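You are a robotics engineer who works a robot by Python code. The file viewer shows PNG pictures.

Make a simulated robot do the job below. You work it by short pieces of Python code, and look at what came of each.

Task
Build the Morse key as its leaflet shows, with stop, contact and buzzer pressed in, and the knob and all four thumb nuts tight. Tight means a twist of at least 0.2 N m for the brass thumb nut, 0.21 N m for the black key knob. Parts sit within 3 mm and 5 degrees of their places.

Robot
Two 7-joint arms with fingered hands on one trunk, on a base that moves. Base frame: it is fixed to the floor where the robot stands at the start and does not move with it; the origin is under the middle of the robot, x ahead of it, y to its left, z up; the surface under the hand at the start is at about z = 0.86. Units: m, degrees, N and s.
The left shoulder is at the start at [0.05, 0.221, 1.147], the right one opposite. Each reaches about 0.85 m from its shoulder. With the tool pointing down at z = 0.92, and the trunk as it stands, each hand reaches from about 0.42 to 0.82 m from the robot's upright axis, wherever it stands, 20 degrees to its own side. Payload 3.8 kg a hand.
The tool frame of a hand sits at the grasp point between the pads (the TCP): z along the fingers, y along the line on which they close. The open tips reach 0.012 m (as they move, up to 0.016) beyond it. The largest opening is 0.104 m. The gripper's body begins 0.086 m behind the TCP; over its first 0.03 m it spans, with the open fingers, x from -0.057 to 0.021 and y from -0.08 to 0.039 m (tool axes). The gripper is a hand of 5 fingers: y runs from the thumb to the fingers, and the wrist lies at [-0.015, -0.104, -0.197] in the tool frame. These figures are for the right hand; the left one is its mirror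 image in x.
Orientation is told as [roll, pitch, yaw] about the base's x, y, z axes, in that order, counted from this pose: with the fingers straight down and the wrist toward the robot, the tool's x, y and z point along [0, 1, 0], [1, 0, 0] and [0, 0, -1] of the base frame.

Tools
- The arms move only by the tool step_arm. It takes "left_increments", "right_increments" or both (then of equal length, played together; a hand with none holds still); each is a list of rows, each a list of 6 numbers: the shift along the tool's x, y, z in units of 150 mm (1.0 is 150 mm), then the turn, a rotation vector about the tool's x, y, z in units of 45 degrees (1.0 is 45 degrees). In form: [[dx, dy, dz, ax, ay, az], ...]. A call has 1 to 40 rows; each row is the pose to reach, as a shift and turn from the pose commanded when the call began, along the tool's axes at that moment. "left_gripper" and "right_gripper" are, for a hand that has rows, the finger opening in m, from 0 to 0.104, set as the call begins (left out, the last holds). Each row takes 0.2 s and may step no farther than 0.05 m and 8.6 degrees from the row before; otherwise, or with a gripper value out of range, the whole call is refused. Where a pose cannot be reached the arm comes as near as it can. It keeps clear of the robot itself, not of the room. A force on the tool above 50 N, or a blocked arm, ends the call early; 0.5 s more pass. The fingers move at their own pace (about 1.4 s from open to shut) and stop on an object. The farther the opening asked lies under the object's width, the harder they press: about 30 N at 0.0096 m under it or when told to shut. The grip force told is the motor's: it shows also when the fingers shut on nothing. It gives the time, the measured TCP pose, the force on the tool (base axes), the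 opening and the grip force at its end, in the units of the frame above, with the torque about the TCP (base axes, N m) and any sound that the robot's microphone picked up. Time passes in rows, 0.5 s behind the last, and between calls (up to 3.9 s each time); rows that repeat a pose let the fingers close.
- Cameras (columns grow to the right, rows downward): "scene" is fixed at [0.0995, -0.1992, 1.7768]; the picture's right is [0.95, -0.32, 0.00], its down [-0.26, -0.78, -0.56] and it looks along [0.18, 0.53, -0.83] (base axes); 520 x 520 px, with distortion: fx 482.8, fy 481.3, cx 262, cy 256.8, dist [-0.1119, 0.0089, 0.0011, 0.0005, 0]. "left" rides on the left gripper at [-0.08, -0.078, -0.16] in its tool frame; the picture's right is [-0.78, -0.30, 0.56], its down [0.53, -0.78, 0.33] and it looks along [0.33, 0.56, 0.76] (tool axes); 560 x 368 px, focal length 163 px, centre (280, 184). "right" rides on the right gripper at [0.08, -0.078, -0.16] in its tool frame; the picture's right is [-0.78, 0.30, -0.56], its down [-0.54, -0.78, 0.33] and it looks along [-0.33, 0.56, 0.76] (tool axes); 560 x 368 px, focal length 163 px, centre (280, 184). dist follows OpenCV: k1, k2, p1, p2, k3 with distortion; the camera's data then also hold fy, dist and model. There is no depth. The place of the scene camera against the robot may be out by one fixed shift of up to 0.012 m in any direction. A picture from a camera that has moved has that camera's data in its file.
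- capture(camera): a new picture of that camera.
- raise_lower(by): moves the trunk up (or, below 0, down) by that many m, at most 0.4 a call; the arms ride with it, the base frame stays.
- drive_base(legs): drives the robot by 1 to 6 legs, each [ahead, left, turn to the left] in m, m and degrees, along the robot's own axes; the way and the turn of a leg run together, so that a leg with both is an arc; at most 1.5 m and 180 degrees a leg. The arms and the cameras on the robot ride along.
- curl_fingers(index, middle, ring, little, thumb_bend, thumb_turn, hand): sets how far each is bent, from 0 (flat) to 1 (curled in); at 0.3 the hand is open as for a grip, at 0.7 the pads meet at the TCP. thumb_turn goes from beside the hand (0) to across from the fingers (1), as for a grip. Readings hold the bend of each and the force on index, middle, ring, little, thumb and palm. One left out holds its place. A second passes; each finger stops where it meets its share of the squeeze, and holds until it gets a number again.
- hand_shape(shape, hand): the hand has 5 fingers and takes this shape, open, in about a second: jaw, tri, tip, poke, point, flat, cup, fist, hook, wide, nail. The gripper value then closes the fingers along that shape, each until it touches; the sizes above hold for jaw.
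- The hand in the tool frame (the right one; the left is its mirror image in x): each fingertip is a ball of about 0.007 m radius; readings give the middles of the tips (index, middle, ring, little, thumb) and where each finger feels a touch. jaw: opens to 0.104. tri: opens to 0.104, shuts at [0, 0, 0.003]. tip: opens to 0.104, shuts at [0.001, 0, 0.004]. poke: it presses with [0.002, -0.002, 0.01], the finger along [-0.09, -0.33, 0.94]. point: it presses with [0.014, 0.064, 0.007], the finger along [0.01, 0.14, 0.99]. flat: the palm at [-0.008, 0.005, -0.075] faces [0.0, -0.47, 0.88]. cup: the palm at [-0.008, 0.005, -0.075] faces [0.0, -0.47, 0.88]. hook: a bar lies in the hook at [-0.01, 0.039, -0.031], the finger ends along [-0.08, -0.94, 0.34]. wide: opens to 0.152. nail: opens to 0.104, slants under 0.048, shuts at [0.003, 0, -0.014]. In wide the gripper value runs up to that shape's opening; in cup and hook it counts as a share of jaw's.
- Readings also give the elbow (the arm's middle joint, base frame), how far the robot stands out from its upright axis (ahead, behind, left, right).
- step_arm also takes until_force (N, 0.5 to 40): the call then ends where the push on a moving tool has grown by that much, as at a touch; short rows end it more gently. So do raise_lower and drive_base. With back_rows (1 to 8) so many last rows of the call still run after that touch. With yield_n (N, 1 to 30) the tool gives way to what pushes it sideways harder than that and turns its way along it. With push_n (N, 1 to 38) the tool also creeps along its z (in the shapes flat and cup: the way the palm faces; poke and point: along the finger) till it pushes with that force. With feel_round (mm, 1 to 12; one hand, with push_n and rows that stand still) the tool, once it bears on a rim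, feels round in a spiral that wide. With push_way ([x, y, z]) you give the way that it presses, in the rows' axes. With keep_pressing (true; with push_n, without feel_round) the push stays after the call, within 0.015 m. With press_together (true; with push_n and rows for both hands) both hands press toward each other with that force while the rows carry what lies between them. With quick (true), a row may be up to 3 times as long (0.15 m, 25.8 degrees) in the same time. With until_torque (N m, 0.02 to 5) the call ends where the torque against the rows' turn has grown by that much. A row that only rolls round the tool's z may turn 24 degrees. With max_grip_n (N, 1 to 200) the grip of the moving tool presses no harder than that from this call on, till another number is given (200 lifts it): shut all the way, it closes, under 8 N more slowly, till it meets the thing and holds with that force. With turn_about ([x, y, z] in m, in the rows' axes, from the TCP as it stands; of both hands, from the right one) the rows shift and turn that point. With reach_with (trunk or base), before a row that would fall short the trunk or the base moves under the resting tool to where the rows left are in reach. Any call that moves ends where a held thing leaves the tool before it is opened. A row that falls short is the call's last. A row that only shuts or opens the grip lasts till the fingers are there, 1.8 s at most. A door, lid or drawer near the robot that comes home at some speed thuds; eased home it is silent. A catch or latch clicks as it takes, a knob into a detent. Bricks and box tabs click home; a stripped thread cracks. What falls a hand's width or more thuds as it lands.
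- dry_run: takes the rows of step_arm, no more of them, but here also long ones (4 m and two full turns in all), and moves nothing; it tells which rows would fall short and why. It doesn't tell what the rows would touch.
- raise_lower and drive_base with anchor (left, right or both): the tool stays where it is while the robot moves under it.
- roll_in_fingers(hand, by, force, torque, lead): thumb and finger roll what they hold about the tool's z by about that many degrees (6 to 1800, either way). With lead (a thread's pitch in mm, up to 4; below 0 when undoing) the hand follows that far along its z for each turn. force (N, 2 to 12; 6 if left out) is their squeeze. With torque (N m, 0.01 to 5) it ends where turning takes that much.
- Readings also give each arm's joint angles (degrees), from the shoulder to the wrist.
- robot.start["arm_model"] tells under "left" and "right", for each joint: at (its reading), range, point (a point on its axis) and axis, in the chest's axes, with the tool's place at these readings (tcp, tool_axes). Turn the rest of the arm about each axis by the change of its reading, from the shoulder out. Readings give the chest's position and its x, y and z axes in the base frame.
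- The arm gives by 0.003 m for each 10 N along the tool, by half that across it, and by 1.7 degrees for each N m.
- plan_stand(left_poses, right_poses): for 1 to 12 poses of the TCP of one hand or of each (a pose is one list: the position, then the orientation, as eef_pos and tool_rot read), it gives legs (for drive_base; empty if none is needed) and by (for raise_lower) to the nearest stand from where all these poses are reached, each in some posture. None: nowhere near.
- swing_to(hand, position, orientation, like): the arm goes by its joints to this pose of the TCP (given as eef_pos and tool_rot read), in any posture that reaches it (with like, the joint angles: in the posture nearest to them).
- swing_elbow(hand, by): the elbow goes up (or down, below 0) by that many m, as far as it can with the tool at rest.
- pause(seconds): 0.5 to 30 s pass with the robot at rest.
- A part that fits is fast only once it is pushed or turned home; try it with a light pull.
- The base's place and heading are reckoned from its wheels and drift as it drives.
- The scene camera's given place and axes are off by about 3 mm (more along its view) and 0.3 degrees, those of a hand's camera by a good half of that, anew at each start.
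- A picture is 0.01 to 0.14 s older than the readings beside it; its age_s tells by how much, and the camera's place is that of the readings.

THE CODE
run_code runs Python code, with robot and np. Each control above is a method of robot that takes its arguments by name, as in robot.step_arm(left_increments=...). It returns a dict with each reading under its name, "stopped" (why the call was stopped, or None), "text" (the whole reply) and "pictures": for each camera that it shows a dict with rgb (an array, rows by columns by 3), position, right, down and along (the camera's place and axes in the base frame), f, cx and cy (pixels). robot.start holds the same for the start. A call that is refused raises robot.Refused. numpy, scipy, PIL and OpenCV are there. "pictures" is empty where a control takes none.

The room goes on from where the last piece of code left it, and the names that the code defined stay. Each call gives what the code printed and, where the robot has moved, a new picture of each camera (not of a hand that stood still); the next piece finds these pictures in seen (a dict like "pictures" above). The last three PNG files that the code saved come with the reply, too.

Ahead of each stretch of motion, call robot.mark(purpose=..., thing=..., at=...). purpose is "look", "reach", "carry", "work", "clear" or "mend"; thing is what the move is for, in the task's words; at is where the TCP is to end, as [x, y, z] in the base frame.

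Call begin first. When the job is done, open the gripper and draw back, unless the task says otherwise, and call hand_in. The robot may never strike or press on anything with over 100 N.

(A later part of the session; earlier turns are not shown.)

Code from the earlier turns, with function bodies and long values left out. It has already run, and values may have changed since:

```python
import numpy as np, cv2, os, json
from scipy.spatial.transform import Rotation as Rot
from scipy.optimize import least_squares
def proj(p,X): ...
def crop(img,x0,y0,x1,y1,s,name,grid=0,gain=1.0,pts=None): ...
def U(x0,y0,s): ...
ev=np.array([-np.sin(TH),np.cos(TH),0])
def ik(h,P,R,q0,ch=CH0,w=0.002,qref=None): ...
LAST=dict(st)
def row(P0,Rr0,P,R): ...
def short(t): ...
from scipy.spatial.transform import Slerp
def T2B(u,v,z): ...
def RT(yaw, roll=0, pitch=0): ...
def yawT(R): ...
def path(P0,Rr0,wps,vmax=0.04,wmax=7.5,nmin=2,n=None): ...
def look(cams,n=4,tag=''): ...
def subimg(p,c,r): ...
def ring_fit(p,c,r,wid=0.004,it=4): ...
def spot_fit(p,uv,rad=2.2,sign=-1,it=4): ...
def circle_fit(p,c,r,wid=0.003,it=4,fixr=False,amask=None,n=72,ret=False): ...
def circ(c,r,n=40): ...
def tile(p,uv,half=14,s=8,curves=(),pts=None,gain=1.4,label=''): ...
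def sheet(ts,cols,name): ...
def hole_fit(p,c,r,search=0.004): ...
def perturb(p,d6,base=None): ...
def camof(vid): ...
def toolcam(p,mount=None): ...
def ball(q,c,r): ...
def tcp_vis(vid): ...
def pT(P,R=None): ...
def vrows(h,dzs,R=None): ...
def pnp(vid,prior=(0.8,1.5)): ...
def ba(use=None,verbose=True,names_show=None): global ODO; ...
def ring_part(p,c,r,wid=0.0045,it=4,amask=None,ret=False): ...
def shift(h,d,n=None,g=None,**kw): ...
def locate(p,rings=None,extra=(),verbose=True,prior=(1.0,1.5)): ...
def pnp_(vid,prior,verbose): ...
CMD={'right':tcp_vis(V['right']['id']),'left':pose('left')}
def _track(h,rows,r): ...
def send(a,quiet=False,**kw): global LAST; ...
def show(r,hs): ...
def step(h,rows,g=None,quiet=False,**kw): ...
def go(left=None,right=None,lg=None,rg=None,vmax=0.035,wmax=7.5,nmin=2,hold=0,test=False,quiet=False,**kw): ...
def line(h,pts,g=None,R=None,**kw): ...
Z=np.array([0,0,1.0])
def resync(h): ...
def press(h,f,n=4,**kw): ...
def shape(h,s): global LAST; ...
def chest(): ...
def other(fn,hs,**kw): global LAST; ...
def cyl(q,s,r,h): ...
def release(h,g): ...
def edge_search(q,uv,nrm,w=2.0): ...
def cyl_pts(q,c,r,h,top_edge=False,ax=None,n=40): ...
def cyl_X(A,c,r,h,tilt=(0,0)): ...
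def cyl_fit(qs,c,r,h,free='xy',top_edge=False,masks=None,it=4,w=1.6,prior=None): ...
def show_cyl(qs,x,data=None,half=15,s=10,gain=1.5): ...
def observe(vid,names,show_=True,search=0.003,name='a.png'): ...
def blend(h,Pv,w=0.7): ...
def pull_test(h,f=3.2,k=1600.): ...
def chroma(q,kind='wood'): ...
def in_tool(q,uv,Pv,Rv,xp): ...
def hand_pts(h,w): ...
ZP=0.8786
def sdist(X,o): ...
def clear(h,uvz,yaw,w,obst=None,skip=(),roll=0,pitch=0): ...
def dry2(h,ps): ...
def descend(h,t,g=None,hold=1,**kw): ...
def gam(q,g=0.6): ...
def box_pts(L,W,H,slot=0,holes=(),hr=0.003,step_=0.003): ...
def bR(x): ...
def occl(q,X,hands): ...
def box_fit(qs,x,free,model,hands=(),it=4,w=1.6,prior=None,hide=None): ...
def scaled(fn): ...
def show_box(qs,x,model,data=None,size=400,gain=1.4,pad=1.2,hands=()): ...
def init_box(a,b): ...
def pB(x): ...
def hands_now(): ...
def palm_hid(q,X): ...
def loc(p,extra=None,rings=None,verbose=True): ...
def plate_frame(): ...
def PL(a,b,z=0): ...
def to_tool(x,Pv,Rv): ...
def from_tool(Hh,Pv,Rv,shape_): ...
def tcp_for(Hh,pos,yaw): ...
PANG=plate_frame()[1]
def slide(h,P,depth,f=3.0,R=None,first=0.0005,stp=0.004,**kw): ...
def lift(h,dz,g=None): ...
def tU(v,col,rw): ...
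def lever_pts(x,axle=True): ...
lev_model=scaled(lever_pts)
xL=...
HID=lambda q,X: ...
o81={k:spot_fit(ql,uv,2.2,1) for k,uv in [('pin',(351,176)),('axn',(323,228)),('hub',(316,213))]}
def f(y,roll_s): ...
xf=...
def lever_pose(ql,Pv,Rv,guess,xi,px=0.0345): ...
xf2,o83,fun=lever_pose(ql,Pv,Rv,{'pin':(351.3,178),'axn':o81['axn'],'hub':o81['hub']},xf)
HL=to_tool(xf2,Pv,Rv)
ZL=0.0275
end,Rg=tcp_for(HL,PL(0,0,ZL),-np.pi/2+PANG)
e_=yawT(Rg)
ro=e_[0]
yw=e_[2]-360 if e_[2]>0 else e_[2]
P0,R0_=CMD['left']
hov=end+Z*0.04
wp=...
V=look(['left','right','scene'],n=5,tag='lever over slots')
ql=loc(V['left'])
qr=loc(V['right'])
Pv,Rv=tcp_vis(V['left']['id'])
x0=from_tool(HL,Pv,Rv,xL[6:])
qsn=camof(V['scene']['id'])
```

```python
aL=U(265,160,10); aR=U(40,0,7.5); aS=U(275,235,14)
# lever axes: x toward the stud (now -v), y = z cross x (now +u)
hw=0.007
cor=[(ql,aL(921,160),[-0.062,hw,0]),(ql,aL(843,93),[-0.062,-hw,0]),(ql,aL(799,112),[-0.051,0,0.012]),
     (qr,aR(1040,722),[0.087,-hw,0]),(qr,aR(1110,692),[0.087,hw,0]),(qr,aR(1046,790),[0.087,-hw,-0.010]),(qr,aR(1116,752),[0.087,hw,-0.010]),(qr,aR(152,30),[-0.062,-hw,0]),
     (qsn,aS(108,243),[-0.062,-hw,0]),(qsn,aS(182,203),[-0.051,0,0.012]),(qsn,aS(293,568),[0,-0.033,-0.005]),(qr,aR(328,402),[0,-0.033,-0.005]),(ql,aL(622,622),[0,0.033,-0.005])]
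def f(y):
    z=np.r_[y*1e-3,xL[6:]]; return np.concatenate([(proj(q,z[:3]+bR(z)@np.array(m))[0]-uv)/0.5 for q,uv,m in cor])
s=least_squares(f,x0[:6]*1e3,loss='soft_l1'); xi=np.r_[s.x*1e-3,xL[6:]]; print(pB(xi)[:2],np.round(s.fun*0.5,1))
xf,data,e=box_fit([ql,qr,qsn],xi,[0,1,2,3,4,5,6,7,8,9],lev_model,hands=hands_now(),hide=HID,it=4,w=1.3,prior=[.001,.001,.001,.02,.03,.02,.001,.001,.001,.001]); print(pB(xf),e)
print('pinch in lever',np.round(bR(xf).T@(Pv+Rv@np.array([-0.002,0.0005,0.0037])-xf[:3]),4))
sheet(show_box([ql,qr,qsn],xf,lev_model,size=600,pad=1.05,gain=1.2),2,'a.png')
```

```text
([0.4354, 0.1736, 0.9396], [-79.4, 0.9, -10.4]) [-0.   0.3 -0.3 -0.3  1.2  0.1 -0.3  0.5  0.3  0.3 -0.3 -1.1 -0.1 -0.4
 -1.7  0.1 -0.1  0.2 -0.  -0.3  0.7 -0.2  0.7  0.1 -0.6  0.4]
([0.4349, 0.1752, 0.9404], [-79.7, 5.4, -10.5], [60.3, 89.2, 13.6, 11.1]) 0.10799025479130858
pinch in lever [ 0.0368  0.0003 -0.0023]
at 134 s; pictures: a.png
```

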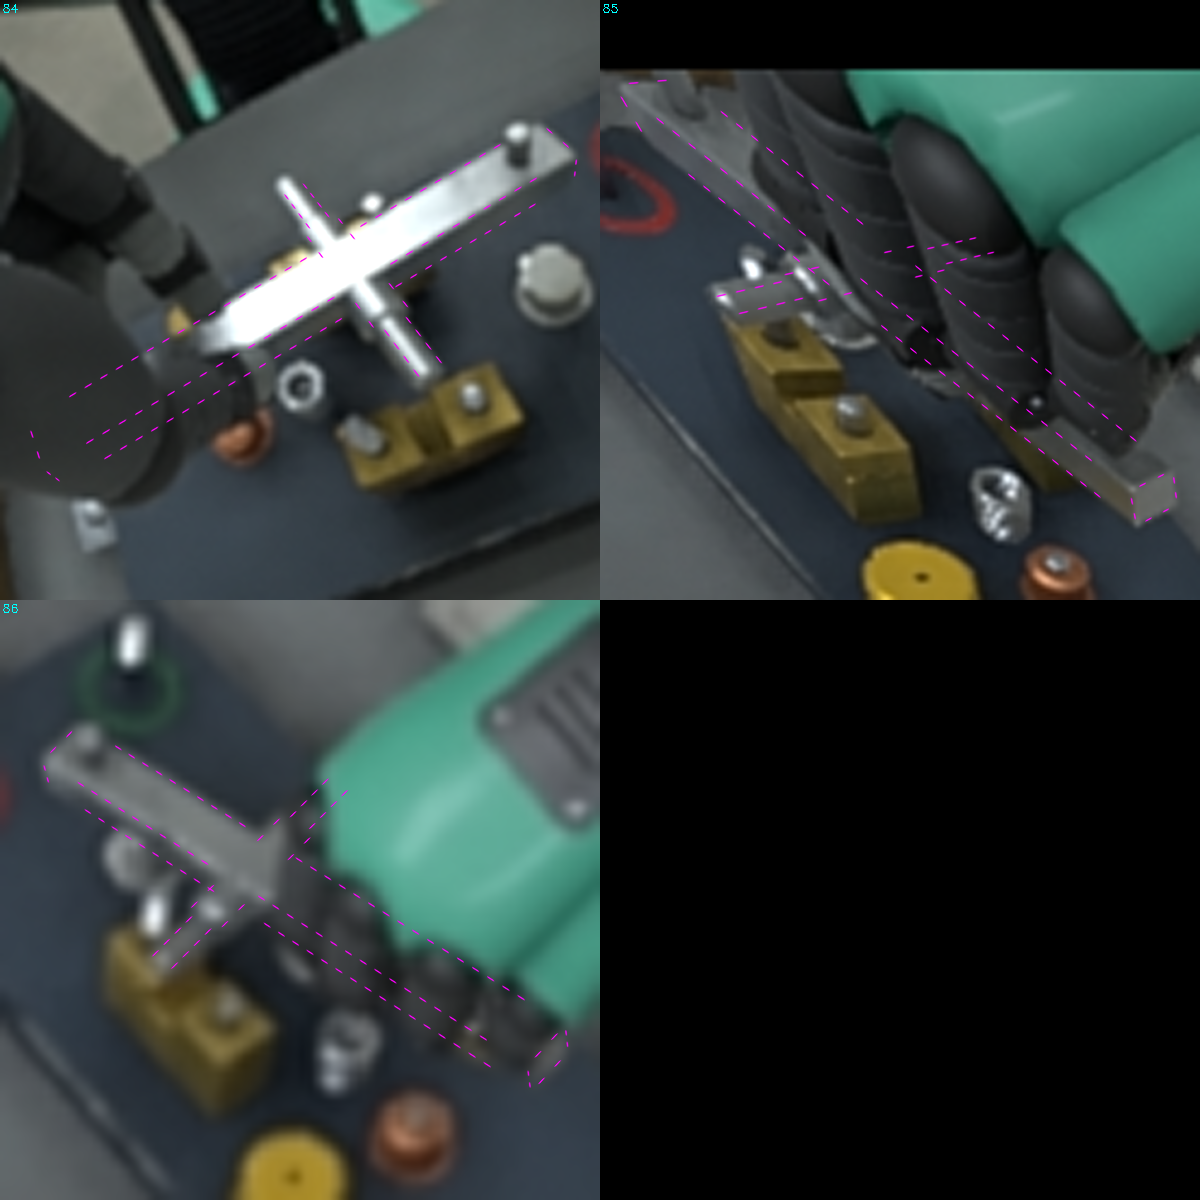

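```python
xm=xf.copy(); xm[:6]=0.5*(xf[:6]+xi[:6])
HL=to_tool(xm,Pv,Rv); print(pB(xm)[:2])
def tcp_for2(Hh,pos,yaw,tilt=0,roll=0):
    R=bR(np.r_[0,0,0,yaw,np.radians(roll),np.radians(tilt)])@Hh[1].T; return pos-R@Hh[0],R
ch=chest(); qn=np.array(LAST['left_joint angles'],float); CMDsave=CMD['left']; CMD['left']=(Pv,Rv)
for tilt in (0,-5,-10,-15):
    for roll in (0,3):
        out=[]
        for dz in (0.03,0.0):
            P,R=tcp_for2(HL,PL(0,0,ZL+dz),-np.pi/2+PANG,tilt,roll); q_,e,ea=ik('left',P,R,qn,ch,w=0.002); out.append((P,R))
        print(tilt,roll,pT(P,R),np.round(q_).astype(int),round(e,4),round(ea,1),dry2('left',out))
```

```text
([0.4352, 0.1744, 0.94], [-79.5, 3.1, -10.4])
0 0 ([0.444, 0.1324, 0.9072], [-20.24, -4.47, 170.59]) [  82  -18 -108   11  105 -115 -147] 0.0059 7.2 ['left hand would fall short: row 1, 2 (row 1: joint 6 at its end (1 is at the shoulder); short by 0.01 m and 13.0 degrees; the last pose is in reach with the trunk moved by -0.15 m; with reach_with the robot looks for a place from which the rows are in reach)']
0 3 ([0.444, 0.1324, 0.9072], [-20.73, -1.51, 170.61]) [  82  -18 -103   11   98 -115 -146] 0.0043 5.2 ['left hand would fall short: row 1, 2 (row 1: joint 6 at its end (1 is at the shoulder); short by 0.008 m and 10.0 degrees; the last pose is in reach with the trunk moved by -0.2 m; with reach_with the robot looks for a place from which the rows are in reach)']
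-5 0 ([0.444, 0.1326, 0.9106], [-15.3, -3.64, 170.24]) [  83  -17 -108   11  108 -115 -149] 0.004 4.8 ['left hand would fall short: row 1, 2 (row 1: joint 6 at its end (1 is at the shoulder); short by 0.006 m and 8.0 degrees; the last pose is in reach with the trunk moved by -0.2 m; with reach_with the robot looks for a place from which the rows are in reach)']
-5 3 ([0.4439, 0.1326, 0.9107], [-15.8, -0.68, 170.39]) [  82  -17 -103   11  102 -115 -148] 0.0023 2.7 ['left hand would fall short: row 1, 2 (row 1: joint 6 at its end (1 is at the shoulder); short by 0.004 m and 5.0 degrees; the last pose is in reach with the trunk moved by -0.15 m; with reach_with the robot looks for a place from which the rows are in reach)']
-10 0 ([0.444, 0.1332, 0.914], [-10.36, -2.78, 169.96]) [  84  -16 -109   11  112 -115 -152] 0.0021 2.5 ['left hand would fall short: row 1, 2 (row 1: joint 6 at its end (1 is at the shoulder); short by 0.002 m and 4.0 degrees; the last pose is in reach with the trunk moved by -0.15 m; with reach_with the robot looks for a place from which the rows are in reach)']
-10 3 ([0.4438, 0.1332, 0.914], [-10.87, 0.16, 170.23]) [  83  -16 -103   11  106 -115 -150] 0.0003 0.4 ['every row is in reach']
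-15 0 ([0.444, 0.134, 0.9174], [-5.44, -1.91, 169.76]) [  84  -14 -110   11  116 -115 -154] 0.0003 0.3 ['every row is in reach']
-15 3 ([0.4437, 0.134, 0.9174], [-5.95, 1.01, 170.15]) [  84   -4  -97   30  106 -112 -144] 0.0 0.0 ['every row is in reach']
at 134 s; pictures: scene
```

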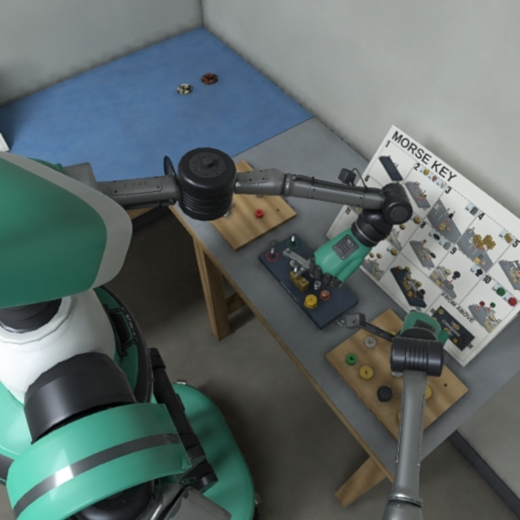

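```python
P1,R1=tcp_for2(HL,PL(0,-0.0003,0.0555),-np.pi/2+PANG,-14,2.5); print(pT(P1,R1))
P2=P1-Z*(0.0555+ZP-0.9155+0.001)
wp=[(Pv+(P1-Pv)*0.5+Z*0.002,Rot.from_matrix([Rv,R1]).mean().as_matrix()),(P1,R1)]
ps=path(Pv,Rv,wp,0.01,3.0)+[(P1+(P2-P1)*f,R1) for f in (0.2,0.45,0.7,0.9,1,1)]
rows=[row(Pv,Rv,P,R) for P,R in ps]; print(len(rows),robot.dry_run(left_increments=rows)['text'].split('\n')[0])
r=step('left',rows,until_force=4)
V=look(['left','right','scene'],n=5,tag='lever at slots'); ql=loc(V['left']); qr=loc(V['right']); qsn=camof(V['scene']['id'])
Pv,Rv=tcp_vis(V['left']['id']); x0=from_tool(HL,Pv,Rv,xf[6:]); print(pB(x0)[:2],pT(Pv,Rv))
sheet(show_box([ql,qr,qsn],x0,lev_model,size=650,pad=1.1,gain=1.2),2,'a.png')
```

```text
([0.4438, 0.1335, 0.9447], [-6.85, 0.35, 170.1])
13 every row is in reach
left uvz=[0.443  0.1332 0.9251] rot=[ -6.8   0.4 170.5] F=[0.4, 1.6, -0.8] Tq=[0.0, -0.04, 0.0] w=0.0052 grip=28.1 ff=[27.3, 0.0, 0.1, 0.1, 27.5, 0.1] q= [84, -5, -94, 28, 103, -114, -143]
   t 136.4 stopped: None {'left_touch': [[-0.0007, 0.008, 0.0037], None, None, None, [-0.0001, -0.0062, 0.0028]]} []
   meas-cmd mm [-0.8 -0.3 -0. ]
loc 87 left [-0.4 -0.8  0.8  0.1 -0.  -0.1] {'ring_green': 0.01, 'ring_red': 0.08, 'red': 0.18, 'capA1': 0.23, 'capA2': 0.16, 'nutA': 0.14, 'washA': 0.12}
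loc 88 right [-0.3 -0.3  0.4  0.8 -0.  -0.5] {'ring_red': 0.04, 'buzzP': 0.11, 'nutA': 0.09, 'nutB': 0.13, 'nutD': 0.08, 'washA': 0.03, 'green': 0.11}
([0.4431, 0.1719, 0.9153], [-90.0, 2.6, -14.1]) ([0.4434, 0.134, 0.9259], [-6.8, 0.41, 170.46])
at 136 s; pictures: scene, left, a.png
```

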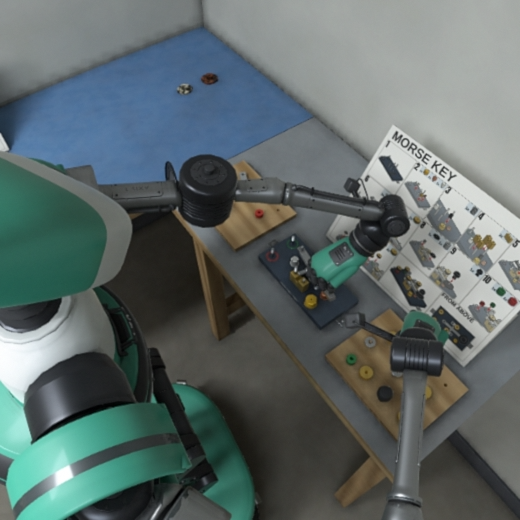

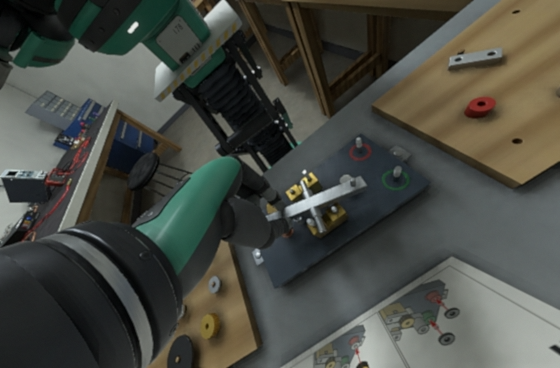

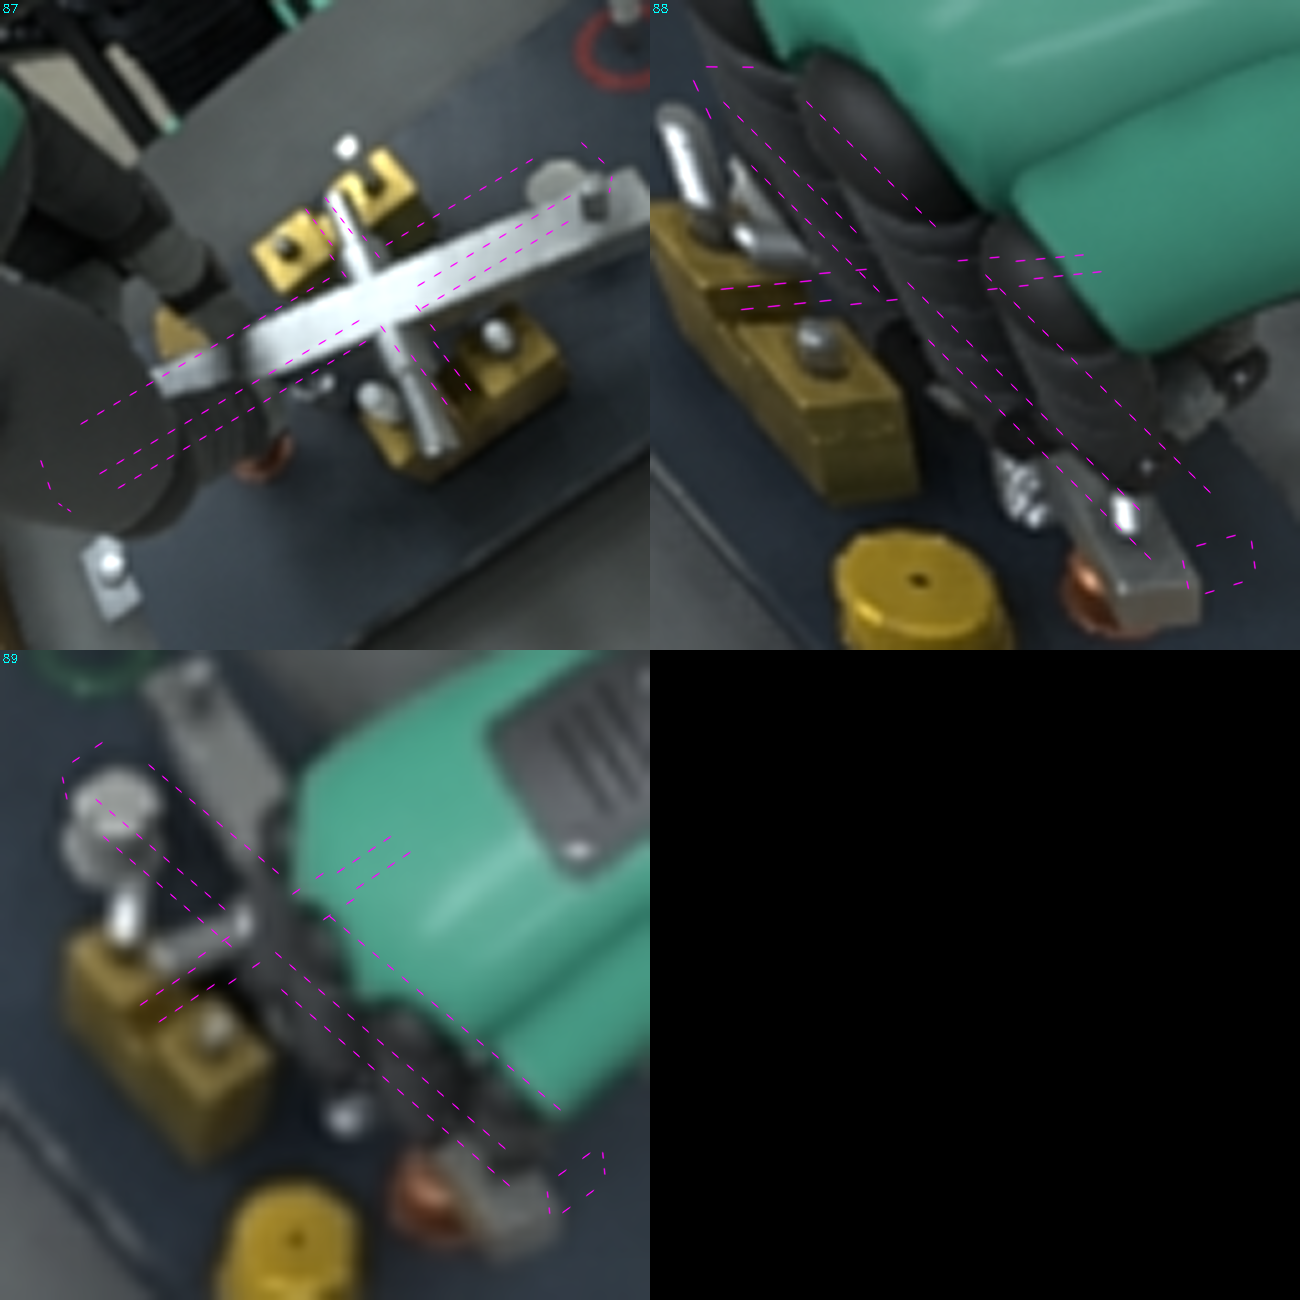

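```python
crop(V['left']['rgb'],270,160,380,250,10,'a.png',10,1.1)
crop(V['right']['rgb'],70,20,200,135,8.5,'b.png',10,1.6)
crop(V['scene']['rgb'],275,235,345,305,14,'c.png',5,1.4)
print(LAST['left_fingertips'])
```

```text
[[-0.002, 0.0107, 0.0042], [0.0087, -0.002, -0.0587], [0.025, -0.0033, -0.0652], [0.0372, -0.0051, -0.0701], [-0.0002, -0.011, 0.0026]]
at 136 s; pictures: a.png, b.png, c.png
```

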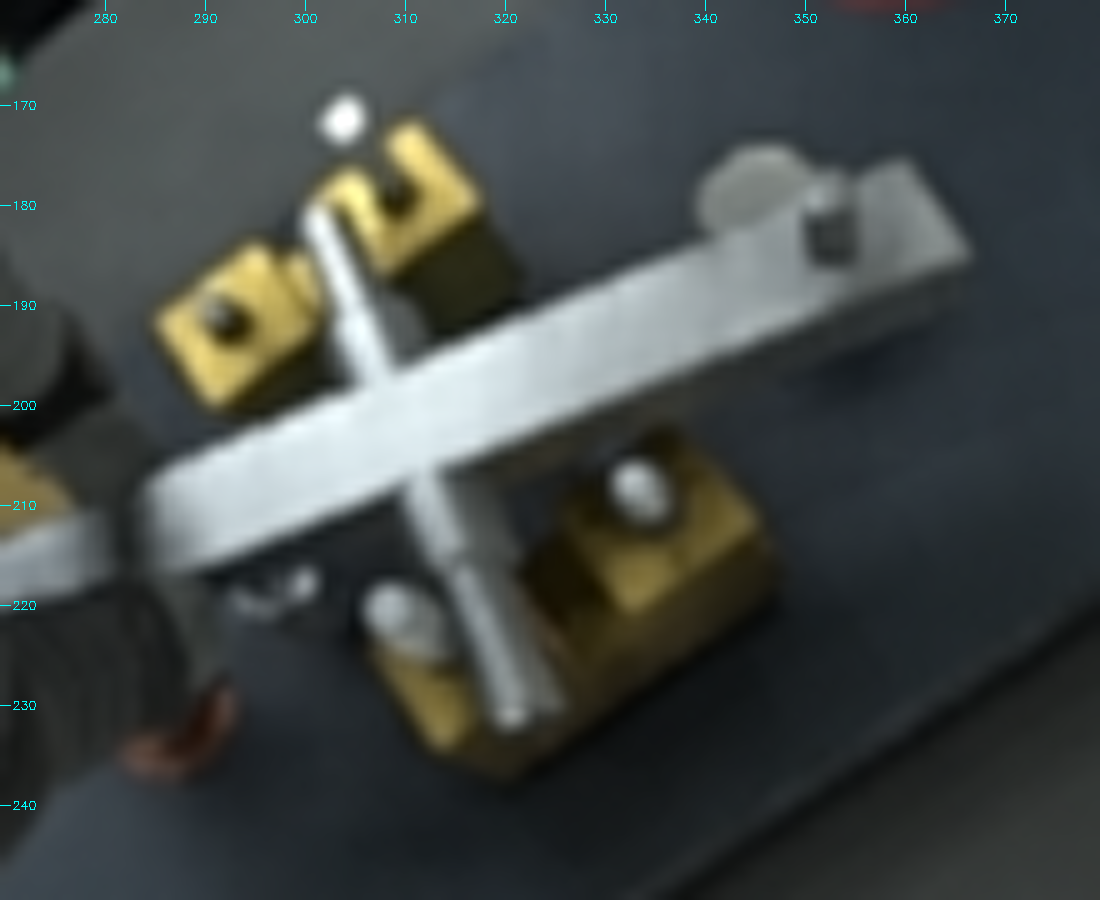

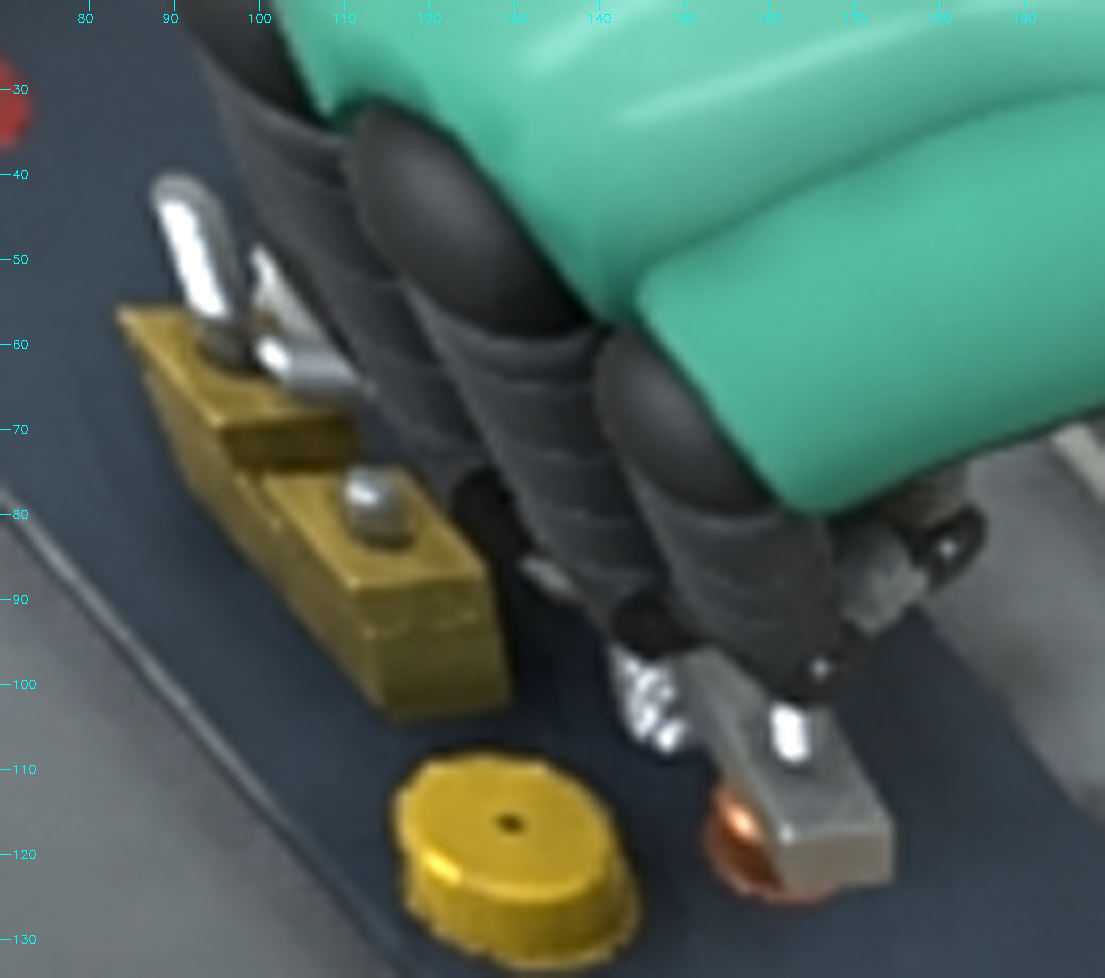

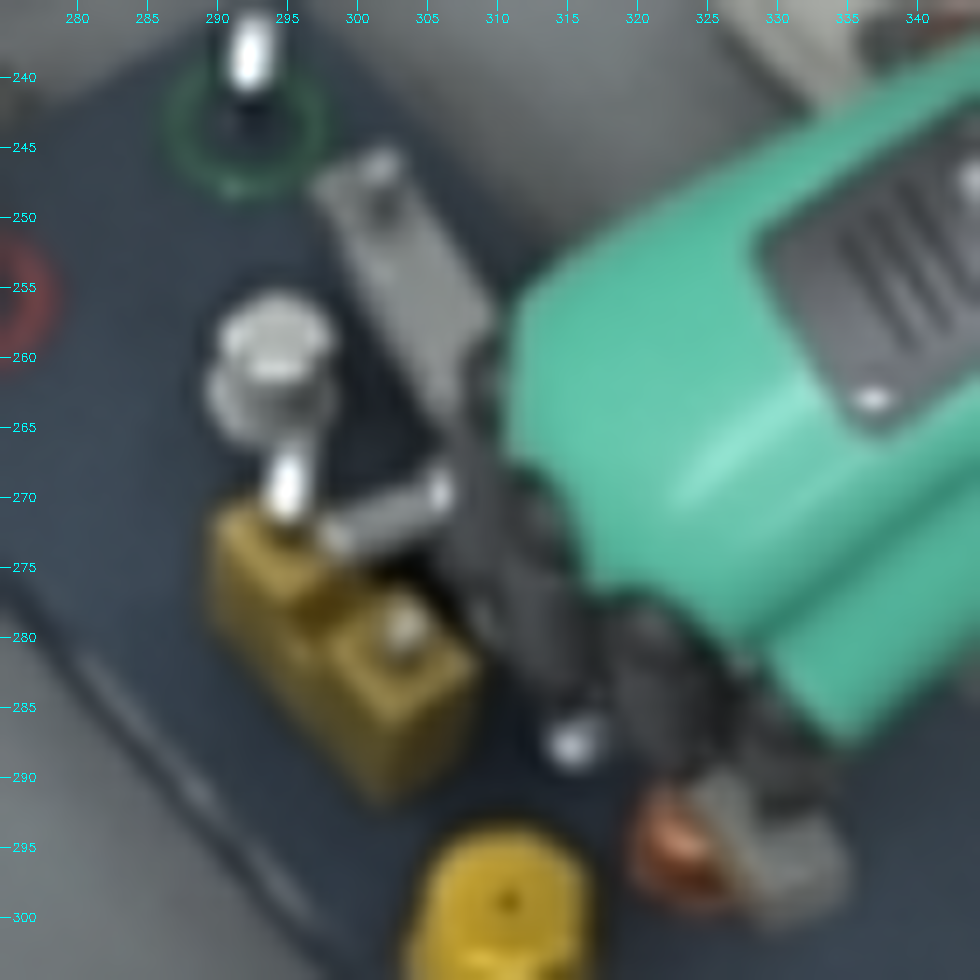

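```python
aL=U(270,160,10); aR=U(70,20,8.5); aS=U(275,235,14)
LS,LL_,LT_=0.0605,0.0885,0.011
xLs=np.array([LS,LL_,0.0138,LT_])
def solve_lever(cor,xi):
    def f(y):
        z=np.r_[y*1e-3,xLs]; return np.concatenate([(proj(q,z[:3]+bR(z)@np.array(m))[0]-uv)/0.5 for q,uv,m in cor])
    s=least_squares(f,xi[:6]*1e3,loss='soft_l1'); xi=np.r_[s.x*1e-3,xLs]; print('points',pB(xi)[:2],np.round(s.fun*0.5,1)); return xi
cor=[(ql,aL(975,256),[-LS,hw,0]),(ql,aL(903,157),[-LS,-hw,0]),(ql,aL(528,712),[0,0.033,-0.005]),
     (qr,aR(780,836),[LL_,-hw,0]),(qr,aR(893,826),[LL_,hw,0]),(qr,aR(783,886),[LL_,-hw,-LT_]),(qr,aR(893,880),[LL_,hw,-LT_]),
     (qsn,aS(306,182),[-LS,-hw,0]),(qsn,aS(380,162),[-0.051,0,0.012]),(qsn,aS(328,545),[0,-0.033,-0.005]),(qr,aR(268,365),[0,-0.033,-0.005])]
xi=solve_lever(cor,x0)
xf,data,e=box_fit([ql,qr,qsn],xi,[0,1,2,3,4,5],lev_model,hands=hands_now(),hide=HID,it=4,w=1.3,prior=[.001,.001,.001,.02,.02,.02,.001,.001,.001,.001]); print(pB(xf),e)
print('pinch in lever',np.round(bR(xf).T@(Pv+Rv@np.array([-0.001,0.0005,0.0037])-xf[:3]),4))
for n,m in [('axle near',[0,-0.033,-0.005]),('axle far',[0,0.033,-0.005]),('short end under',[-LS,0,-LT_]),('hub far',[0,0.016,-0.005])]: print(n,pT(xf[:3]+bR(xf)@m))
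sheet(show_box([ql,qr,qsn],xf,lev_model,size=600,pad=1.05,gain=1.2),2,'a.png')
```

```text
points ([0.4506, 0.1704, 0.9199], [-102.6, 2.0, -6.1]) [-0.5  0.2 -0.2  0.   0.6 -0.6 -0.3 -0.1 -0.2 -0.1  0.2  0.6  0.  -0.1
  0.3  0.2 -0.3 -0.   0.2 -0.4  0.6 -0.4]
([0.4504, 0.1701, 0.9205], [-102.5, 3.1, -5.6], [60.5, 88.5, 13.8, 11.0]) 0.10978426193417859
pinch in lever [ 0.0354  0.0003 -0.0016]
axle near [0.4184, 0.1766, 0.9137]
axle far [0.4828, 0.1625, 0.9173]
short end under [0.464, 0.2277, 0.9037]
hub far [0.4662, 0.1662, 0.9164]
at 136 s; pictures: a.png
```

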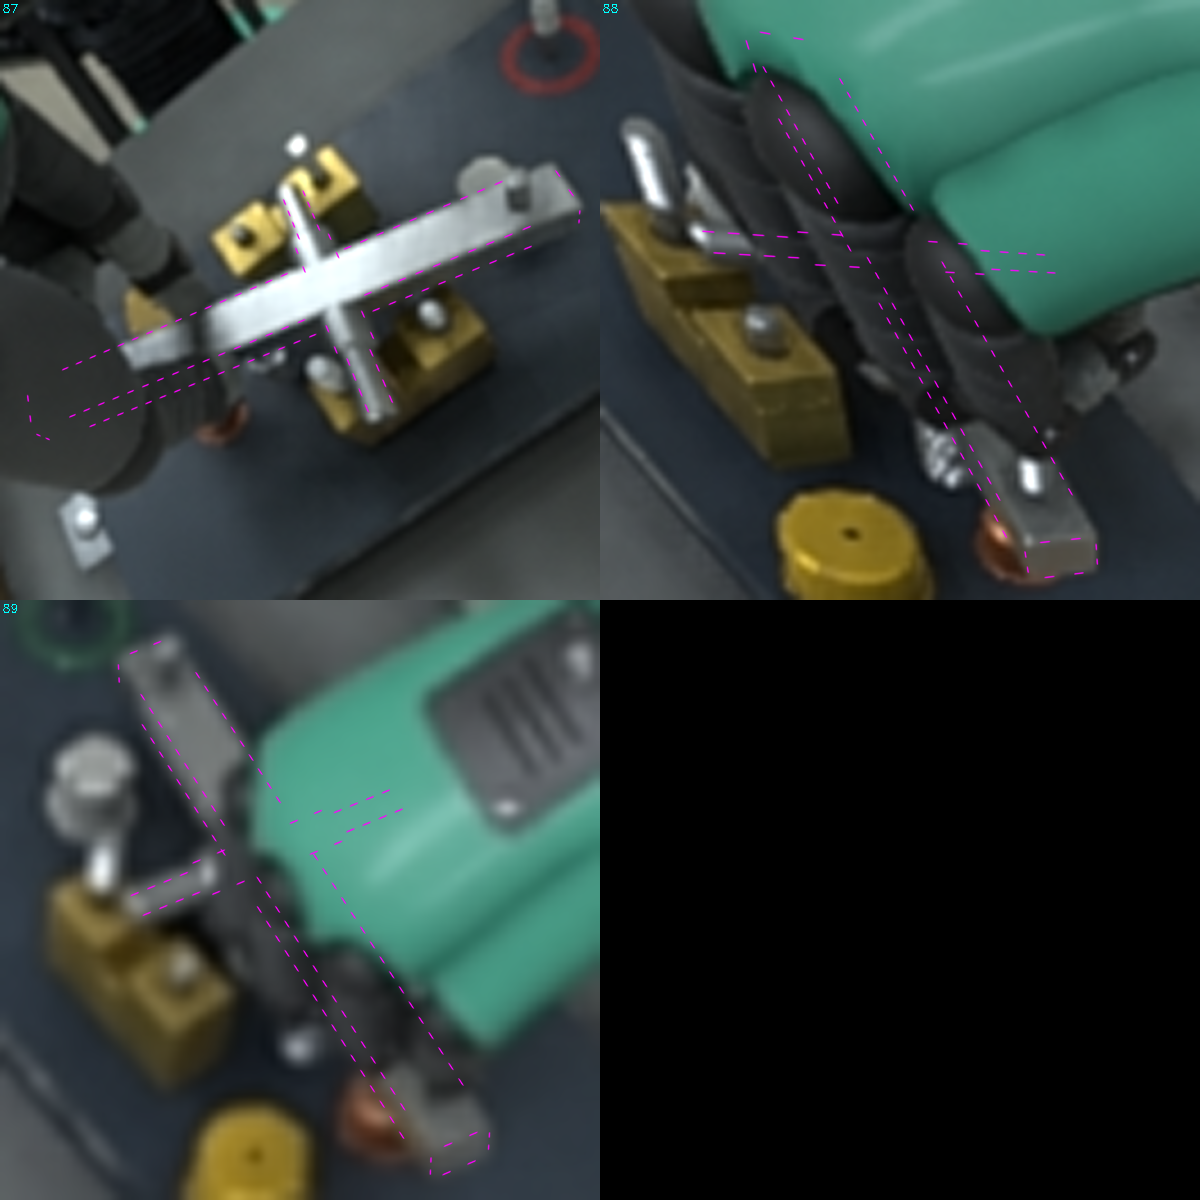

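```python
xm=xf.copy(); xm[:6]=0.5*(xf[:6]+xi[:6]); HL=to_tool(xm,Pv,Rv); CMD['left']=(Pv,Rv)
P1,R1=tcp_for2(HL,PL(0,0,0.0385),-np.pi/2+PANG,-5,0.3); print(pT(P1,R1))
ps=path(Pv,Rv,[(P1,R1)],0.01,3.0); ps+=[ps[-1]]
r=step('left',[row(Pv,Rv,P,R) for P,R in ps])
V=look(['left','right','scene'],n=5,tag='lever at slots2'); ql=loc(V['left']); qr=loc(V['right']); qsn=camof(V['scene']['id'])
Pv,Rv=tcp_vis(V['left']['id']); x0=from_tool(HL,Pv,Rv,xLs); print(pB(x0)[:2],pT(Pv,Rv))
xf,data,e=box_fit([ql,qr,qsn],x0,[0,1,2,3,4,5],lev_model,hands=hands_now(),hide=HID,it=6,w=2.0,prior=[.002,.002,.002,.04,.02,.04,.001,.001,.001,.001]); print(pB(xf),e)
sheet(show_box([ql,qr,qsn],xf,lev_model,size=650,pad=1.1,gain=1.2),2,'a.png')
```

```text
([0.4448, 0.1347, 0.9223], [-7.73, -1.77, -177.15])
left uvz=[0.4429 0.1353 0.9212] rot=[  -7.4   -1.7 -177.4] F=[0.2, -0.6, -2.4] Tq=[0.03, 0.0, -0.01] w=0.0050 grip=27.3 ff=[28.1, 0.0, 0.0, 0.0, 28.0, 0.0] q= [84, -11, -101, 14, 114, -114, -140]
   t 138.6 stopped: None {'left_touch': [[-0.0013, 0.0083, 0.0041], None, None, None, [-0.0004, -0.0064, 0.0031]]} []
   meas-cmd mm [-1.9  0.6 -1.1]
loc 90 left [ 1.1  1.  -1.2  0.9 -0.  -0.8] {'ring_green': 0.05, 'ring_red': 0.12, 'red': 0.27, 'capA1': 0.09}
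loc 91 right [-0.3 -0.3  0.3  0.9  0.  -0.7] {'ring_red': 0.04, 'buzzP': 0.07, 'nutA': 0.14, 'nutB': 0.07, 'nutD': 0.1, 'washA': 0.1, 'green': 0.1}
([0.4423, 0.1723, 0.9161], [-90.3, 0.5, -5.3]) ([0.4432, 0.1353, 0.9213], [-7.47, -1.58, -177.35])
([0.4444, 0.1721, 0.9152], [-93.0, 6.0, -7.6], [60.5, 88.5, 13.8, 11.0]) 0.1496253030889857
at 139 s; pictures: scene, left, a.png
```

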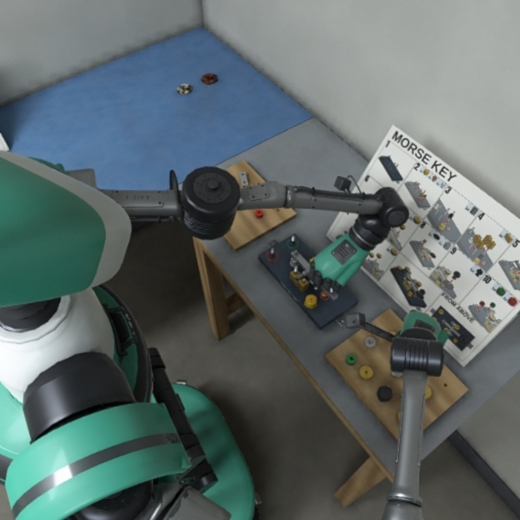

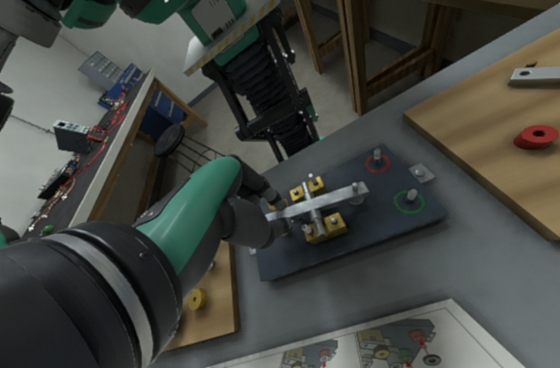

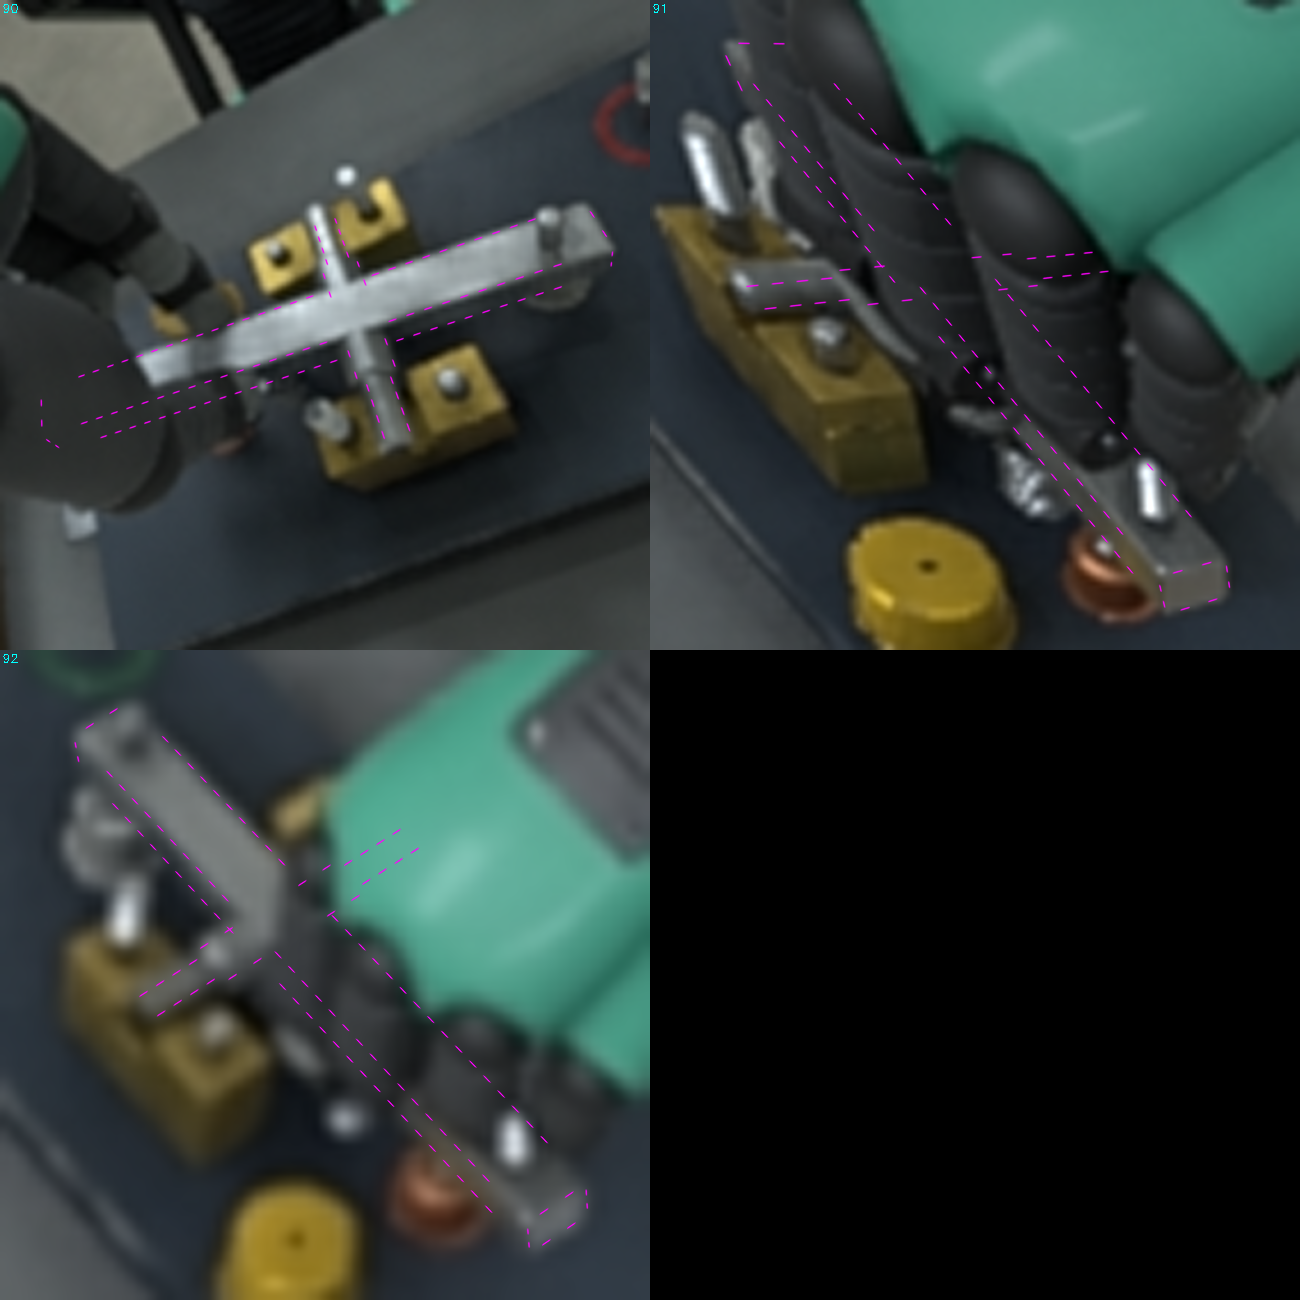

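```python
CMD['left']=(Pv,CMD['left'][1])
Rz=Rot.from_euler('z',2.6,degrees=True).as_matrix(); axc=xf[:3]+bR(xf)@[0,0,-0.005]
tgt=PL(0,-0.0002); P1=np.r_[tgt[:2],axc[2]]+Rz@(Pv-axc); R1=Rz@CMD['left'][1]
e_=yawT(R1); R2=RT(e_[2],e_[0]+2,e_[1]+0.7)
ps=[(P1+Z*0.0003,R1),(P1-Z*0.001,R1)]+[(P1-Z*(0.001+0.0125*f)-ev*0.0004*f,Slerp([0,1],Rot.from_matrix([R1,R2]))(f).as_matrix()) for f in np.linspace(0,1,6)[1:]]
rows=[row(*CMD['left'],P,R) for P,R in ps]; t=robot.dry_run(left_increments=rows)['text'].split('\n')[0]; print(t,pT(*ps[-1]))
if 'every row' in t:
    r=step('left',rows,until_force=6)
    V=look(['left','right','scene'],n=5,tag='lever in slots'); ql=loc(V['left']); qr=loc(V['right']); qsn=camof(V['scene']['id'])
    Pv,Rv=tcp_vis(V['left']['id']); print(pT(Pv,Rv))
    x0=np.r_[PL(0,0,0.0285),-np.pi/2,0,np.radians(-2),xLs]
    xf,data,e=box_fit([ql,qr,qsn],x0,[0,1,2,3,4,5],lev_model,hands=hands_now(),hide=HID,it=6,w=2.0,prior=[.002,.002,.003,.03,.02,.04,.001,.001,.001,.001]); print(pB(xf),e)
    sheet(show_box([ql,qr,qsn],xf,lev_model,size=650,pad=1.1,gain=1.2),2,'a.png')
```

```text
every row is in reach ([0.4437, 0.1349, 0.9078], [-5.73, -1.07, -174.55])
left uvz=[0.4445 0.1334 0.9084] rot=[  -6.    -1.2 -174.9] F=[-0.2, 1.2, -0.8] Tq=[0.06, 0.02, -0.05] w=0.0050 grip=28.1 ff=[28.0, 0.0, 0.0, 0.0, 28.4, 0.1] q= [82, -8, -96, 17, 111, -111, -138]
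   t 140.9 stopped: stopped in row 7 (left hand): the force on the tool changed by as much as was asked; the commanded pose now lies on the row's line, as far along as the tool got {'left_touch': [[-0.0012, 0.0072, 0.0045], None, None, None, [-0.0014, -0.0072, 0.0031]]} []
   meas-cmd mm [ 0.8 -1.5  0. ]
loc 93 left [ 0.7 -0.3 -0.1 -0.3  0.9  1.3] {'ring_green': 0.02, 'ring_red': 0.05}
loc 94 right [ 0.2 -0.5 -0.3  0.3  0.4  0.9] {'ring_red': 0.02, 'buzzP': 0.13, 'nutA': 0.17, 'nutB': 0.05, 'nutD': 0.02, 'washA': 0.09, 'green': 0.09}
([0.4444, 0.1347, 0.9086], [-6.05, -1.26, -174.86])
([0.4435, 0.1718, 0.9077], [-89.8, 2.0, 0.3], [60.5, 88.5, 13.8, 11.0]) 0.1448031508172947
at 141 s; pictures: scene, left, a.png
```

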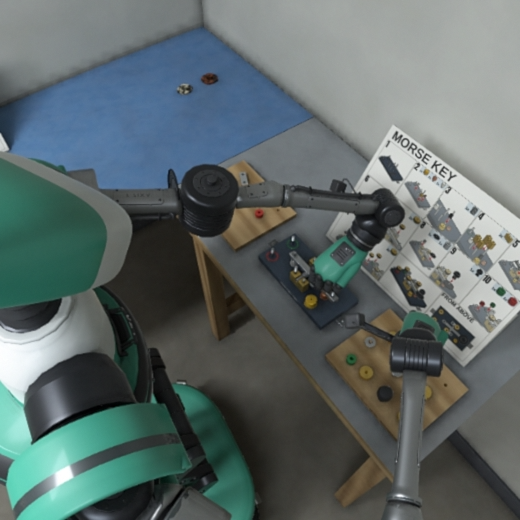

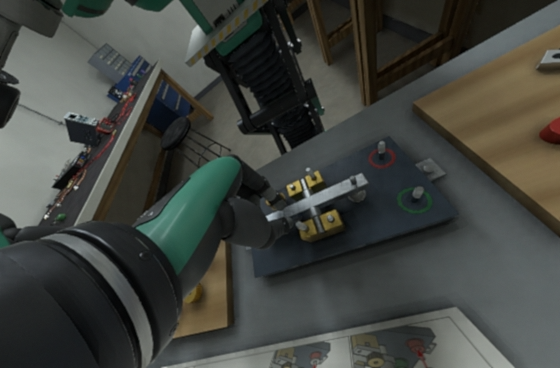

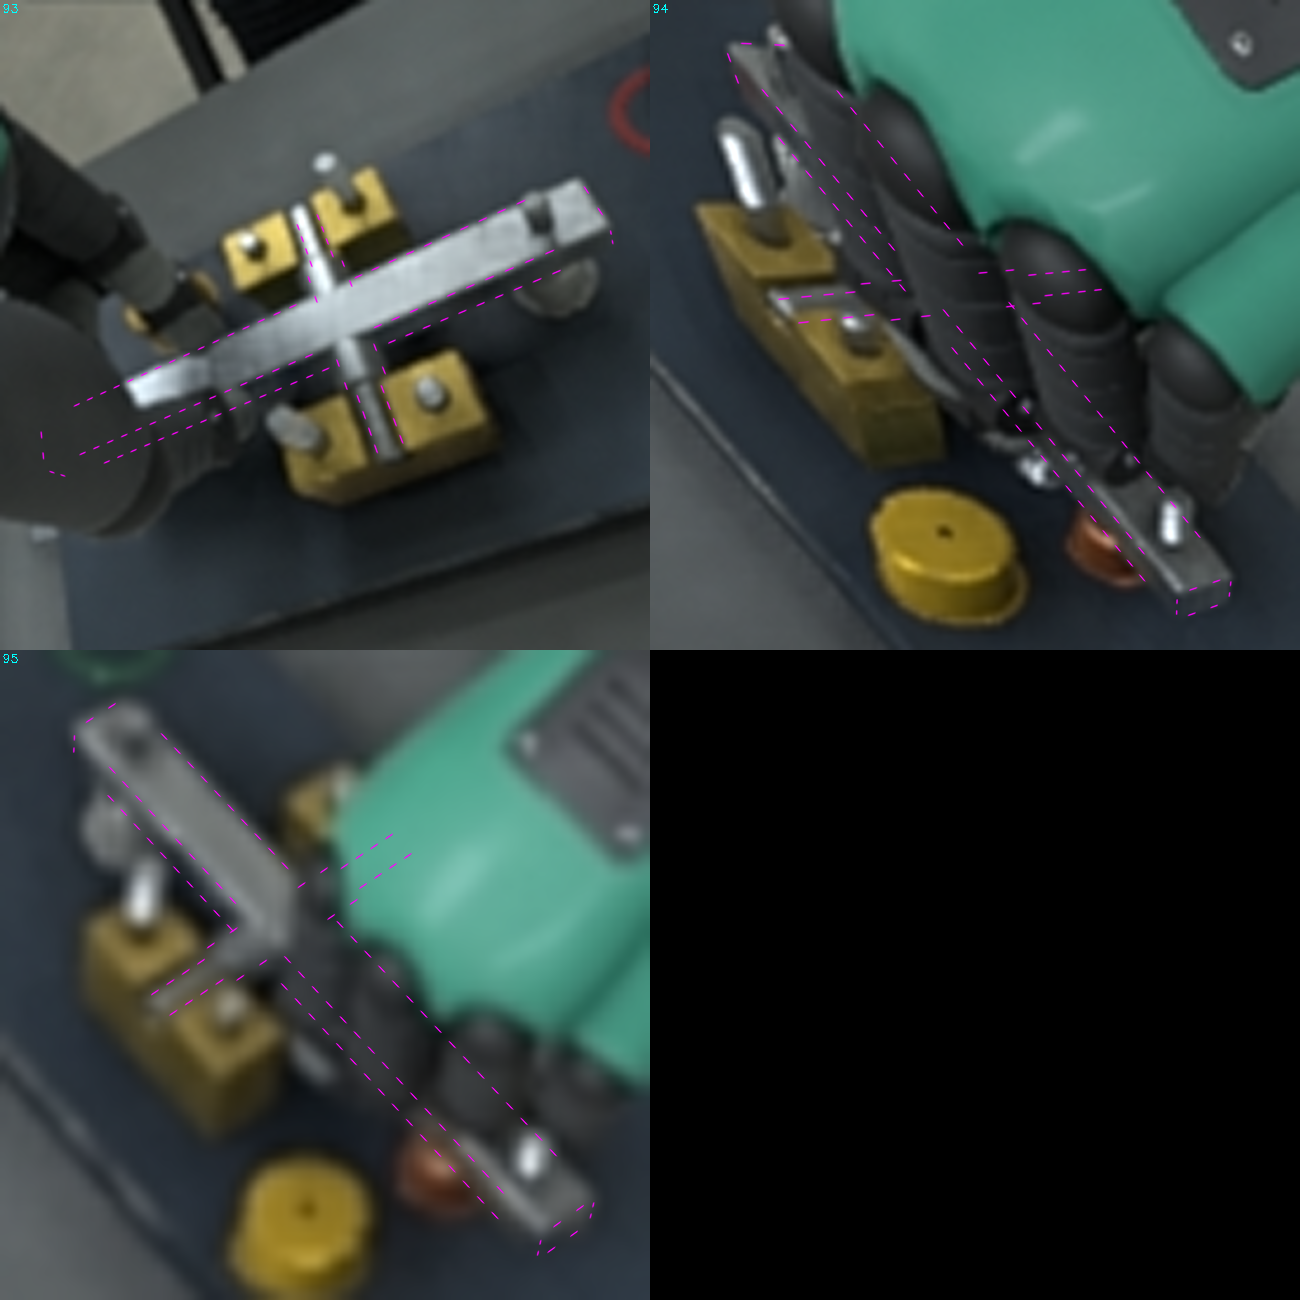

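```python
cap_model=scaled(lambda x:box_pts(x[6],x[7],x[8],0,(-0.014,0.014)))
qs=[camof(v) for v in (38,26,28,48,50,64,66,87)]
xC,data,e=box_fit(qs,np.r_[init_box('capA1','capA2'),0.044,0.016,0.004],[0,1,2,3,6,7,8],cap_model,it=6,w=1.5,hide=HID); print(pB(xC),e)
sheet(show_box(qs,xC,cap_model,size=340,pad=1.4),4,'a.png')
sheet([tile(q,proj(q,xC[:3]-Z*0.003)[0],24,14,gain=1.6,label=str(q['id'])) for q in (camof(50),camof(87))],2,'b.png')
qs=[camof(v) for v in (38,40,26,28,48,7)]
xD,data,e=box_fit(qs,np.r_[init_box('capB1','capB2'),xC[6:]],[0,1,2,3],cap_model,it=6,w=1.5,hide=HID); print(pB(xD),e)
sheet(show_box(qs,xD,cap_model,size=340,pad=1.4),3,'c.png')
```

```text
([0.4081, 0.4383, 0.8823], [37.0, 0.0, 0.0], [44.4, 16.1, 0.2]) 0.11937820306930856
([0.4975, 0.4962, 0.8825], [64.1, 0.0, 0.0], [44.4, 16.1, 0.2]) 0.1307834803682277
at 141 s; pictures: a.png, b.png, c.png
```

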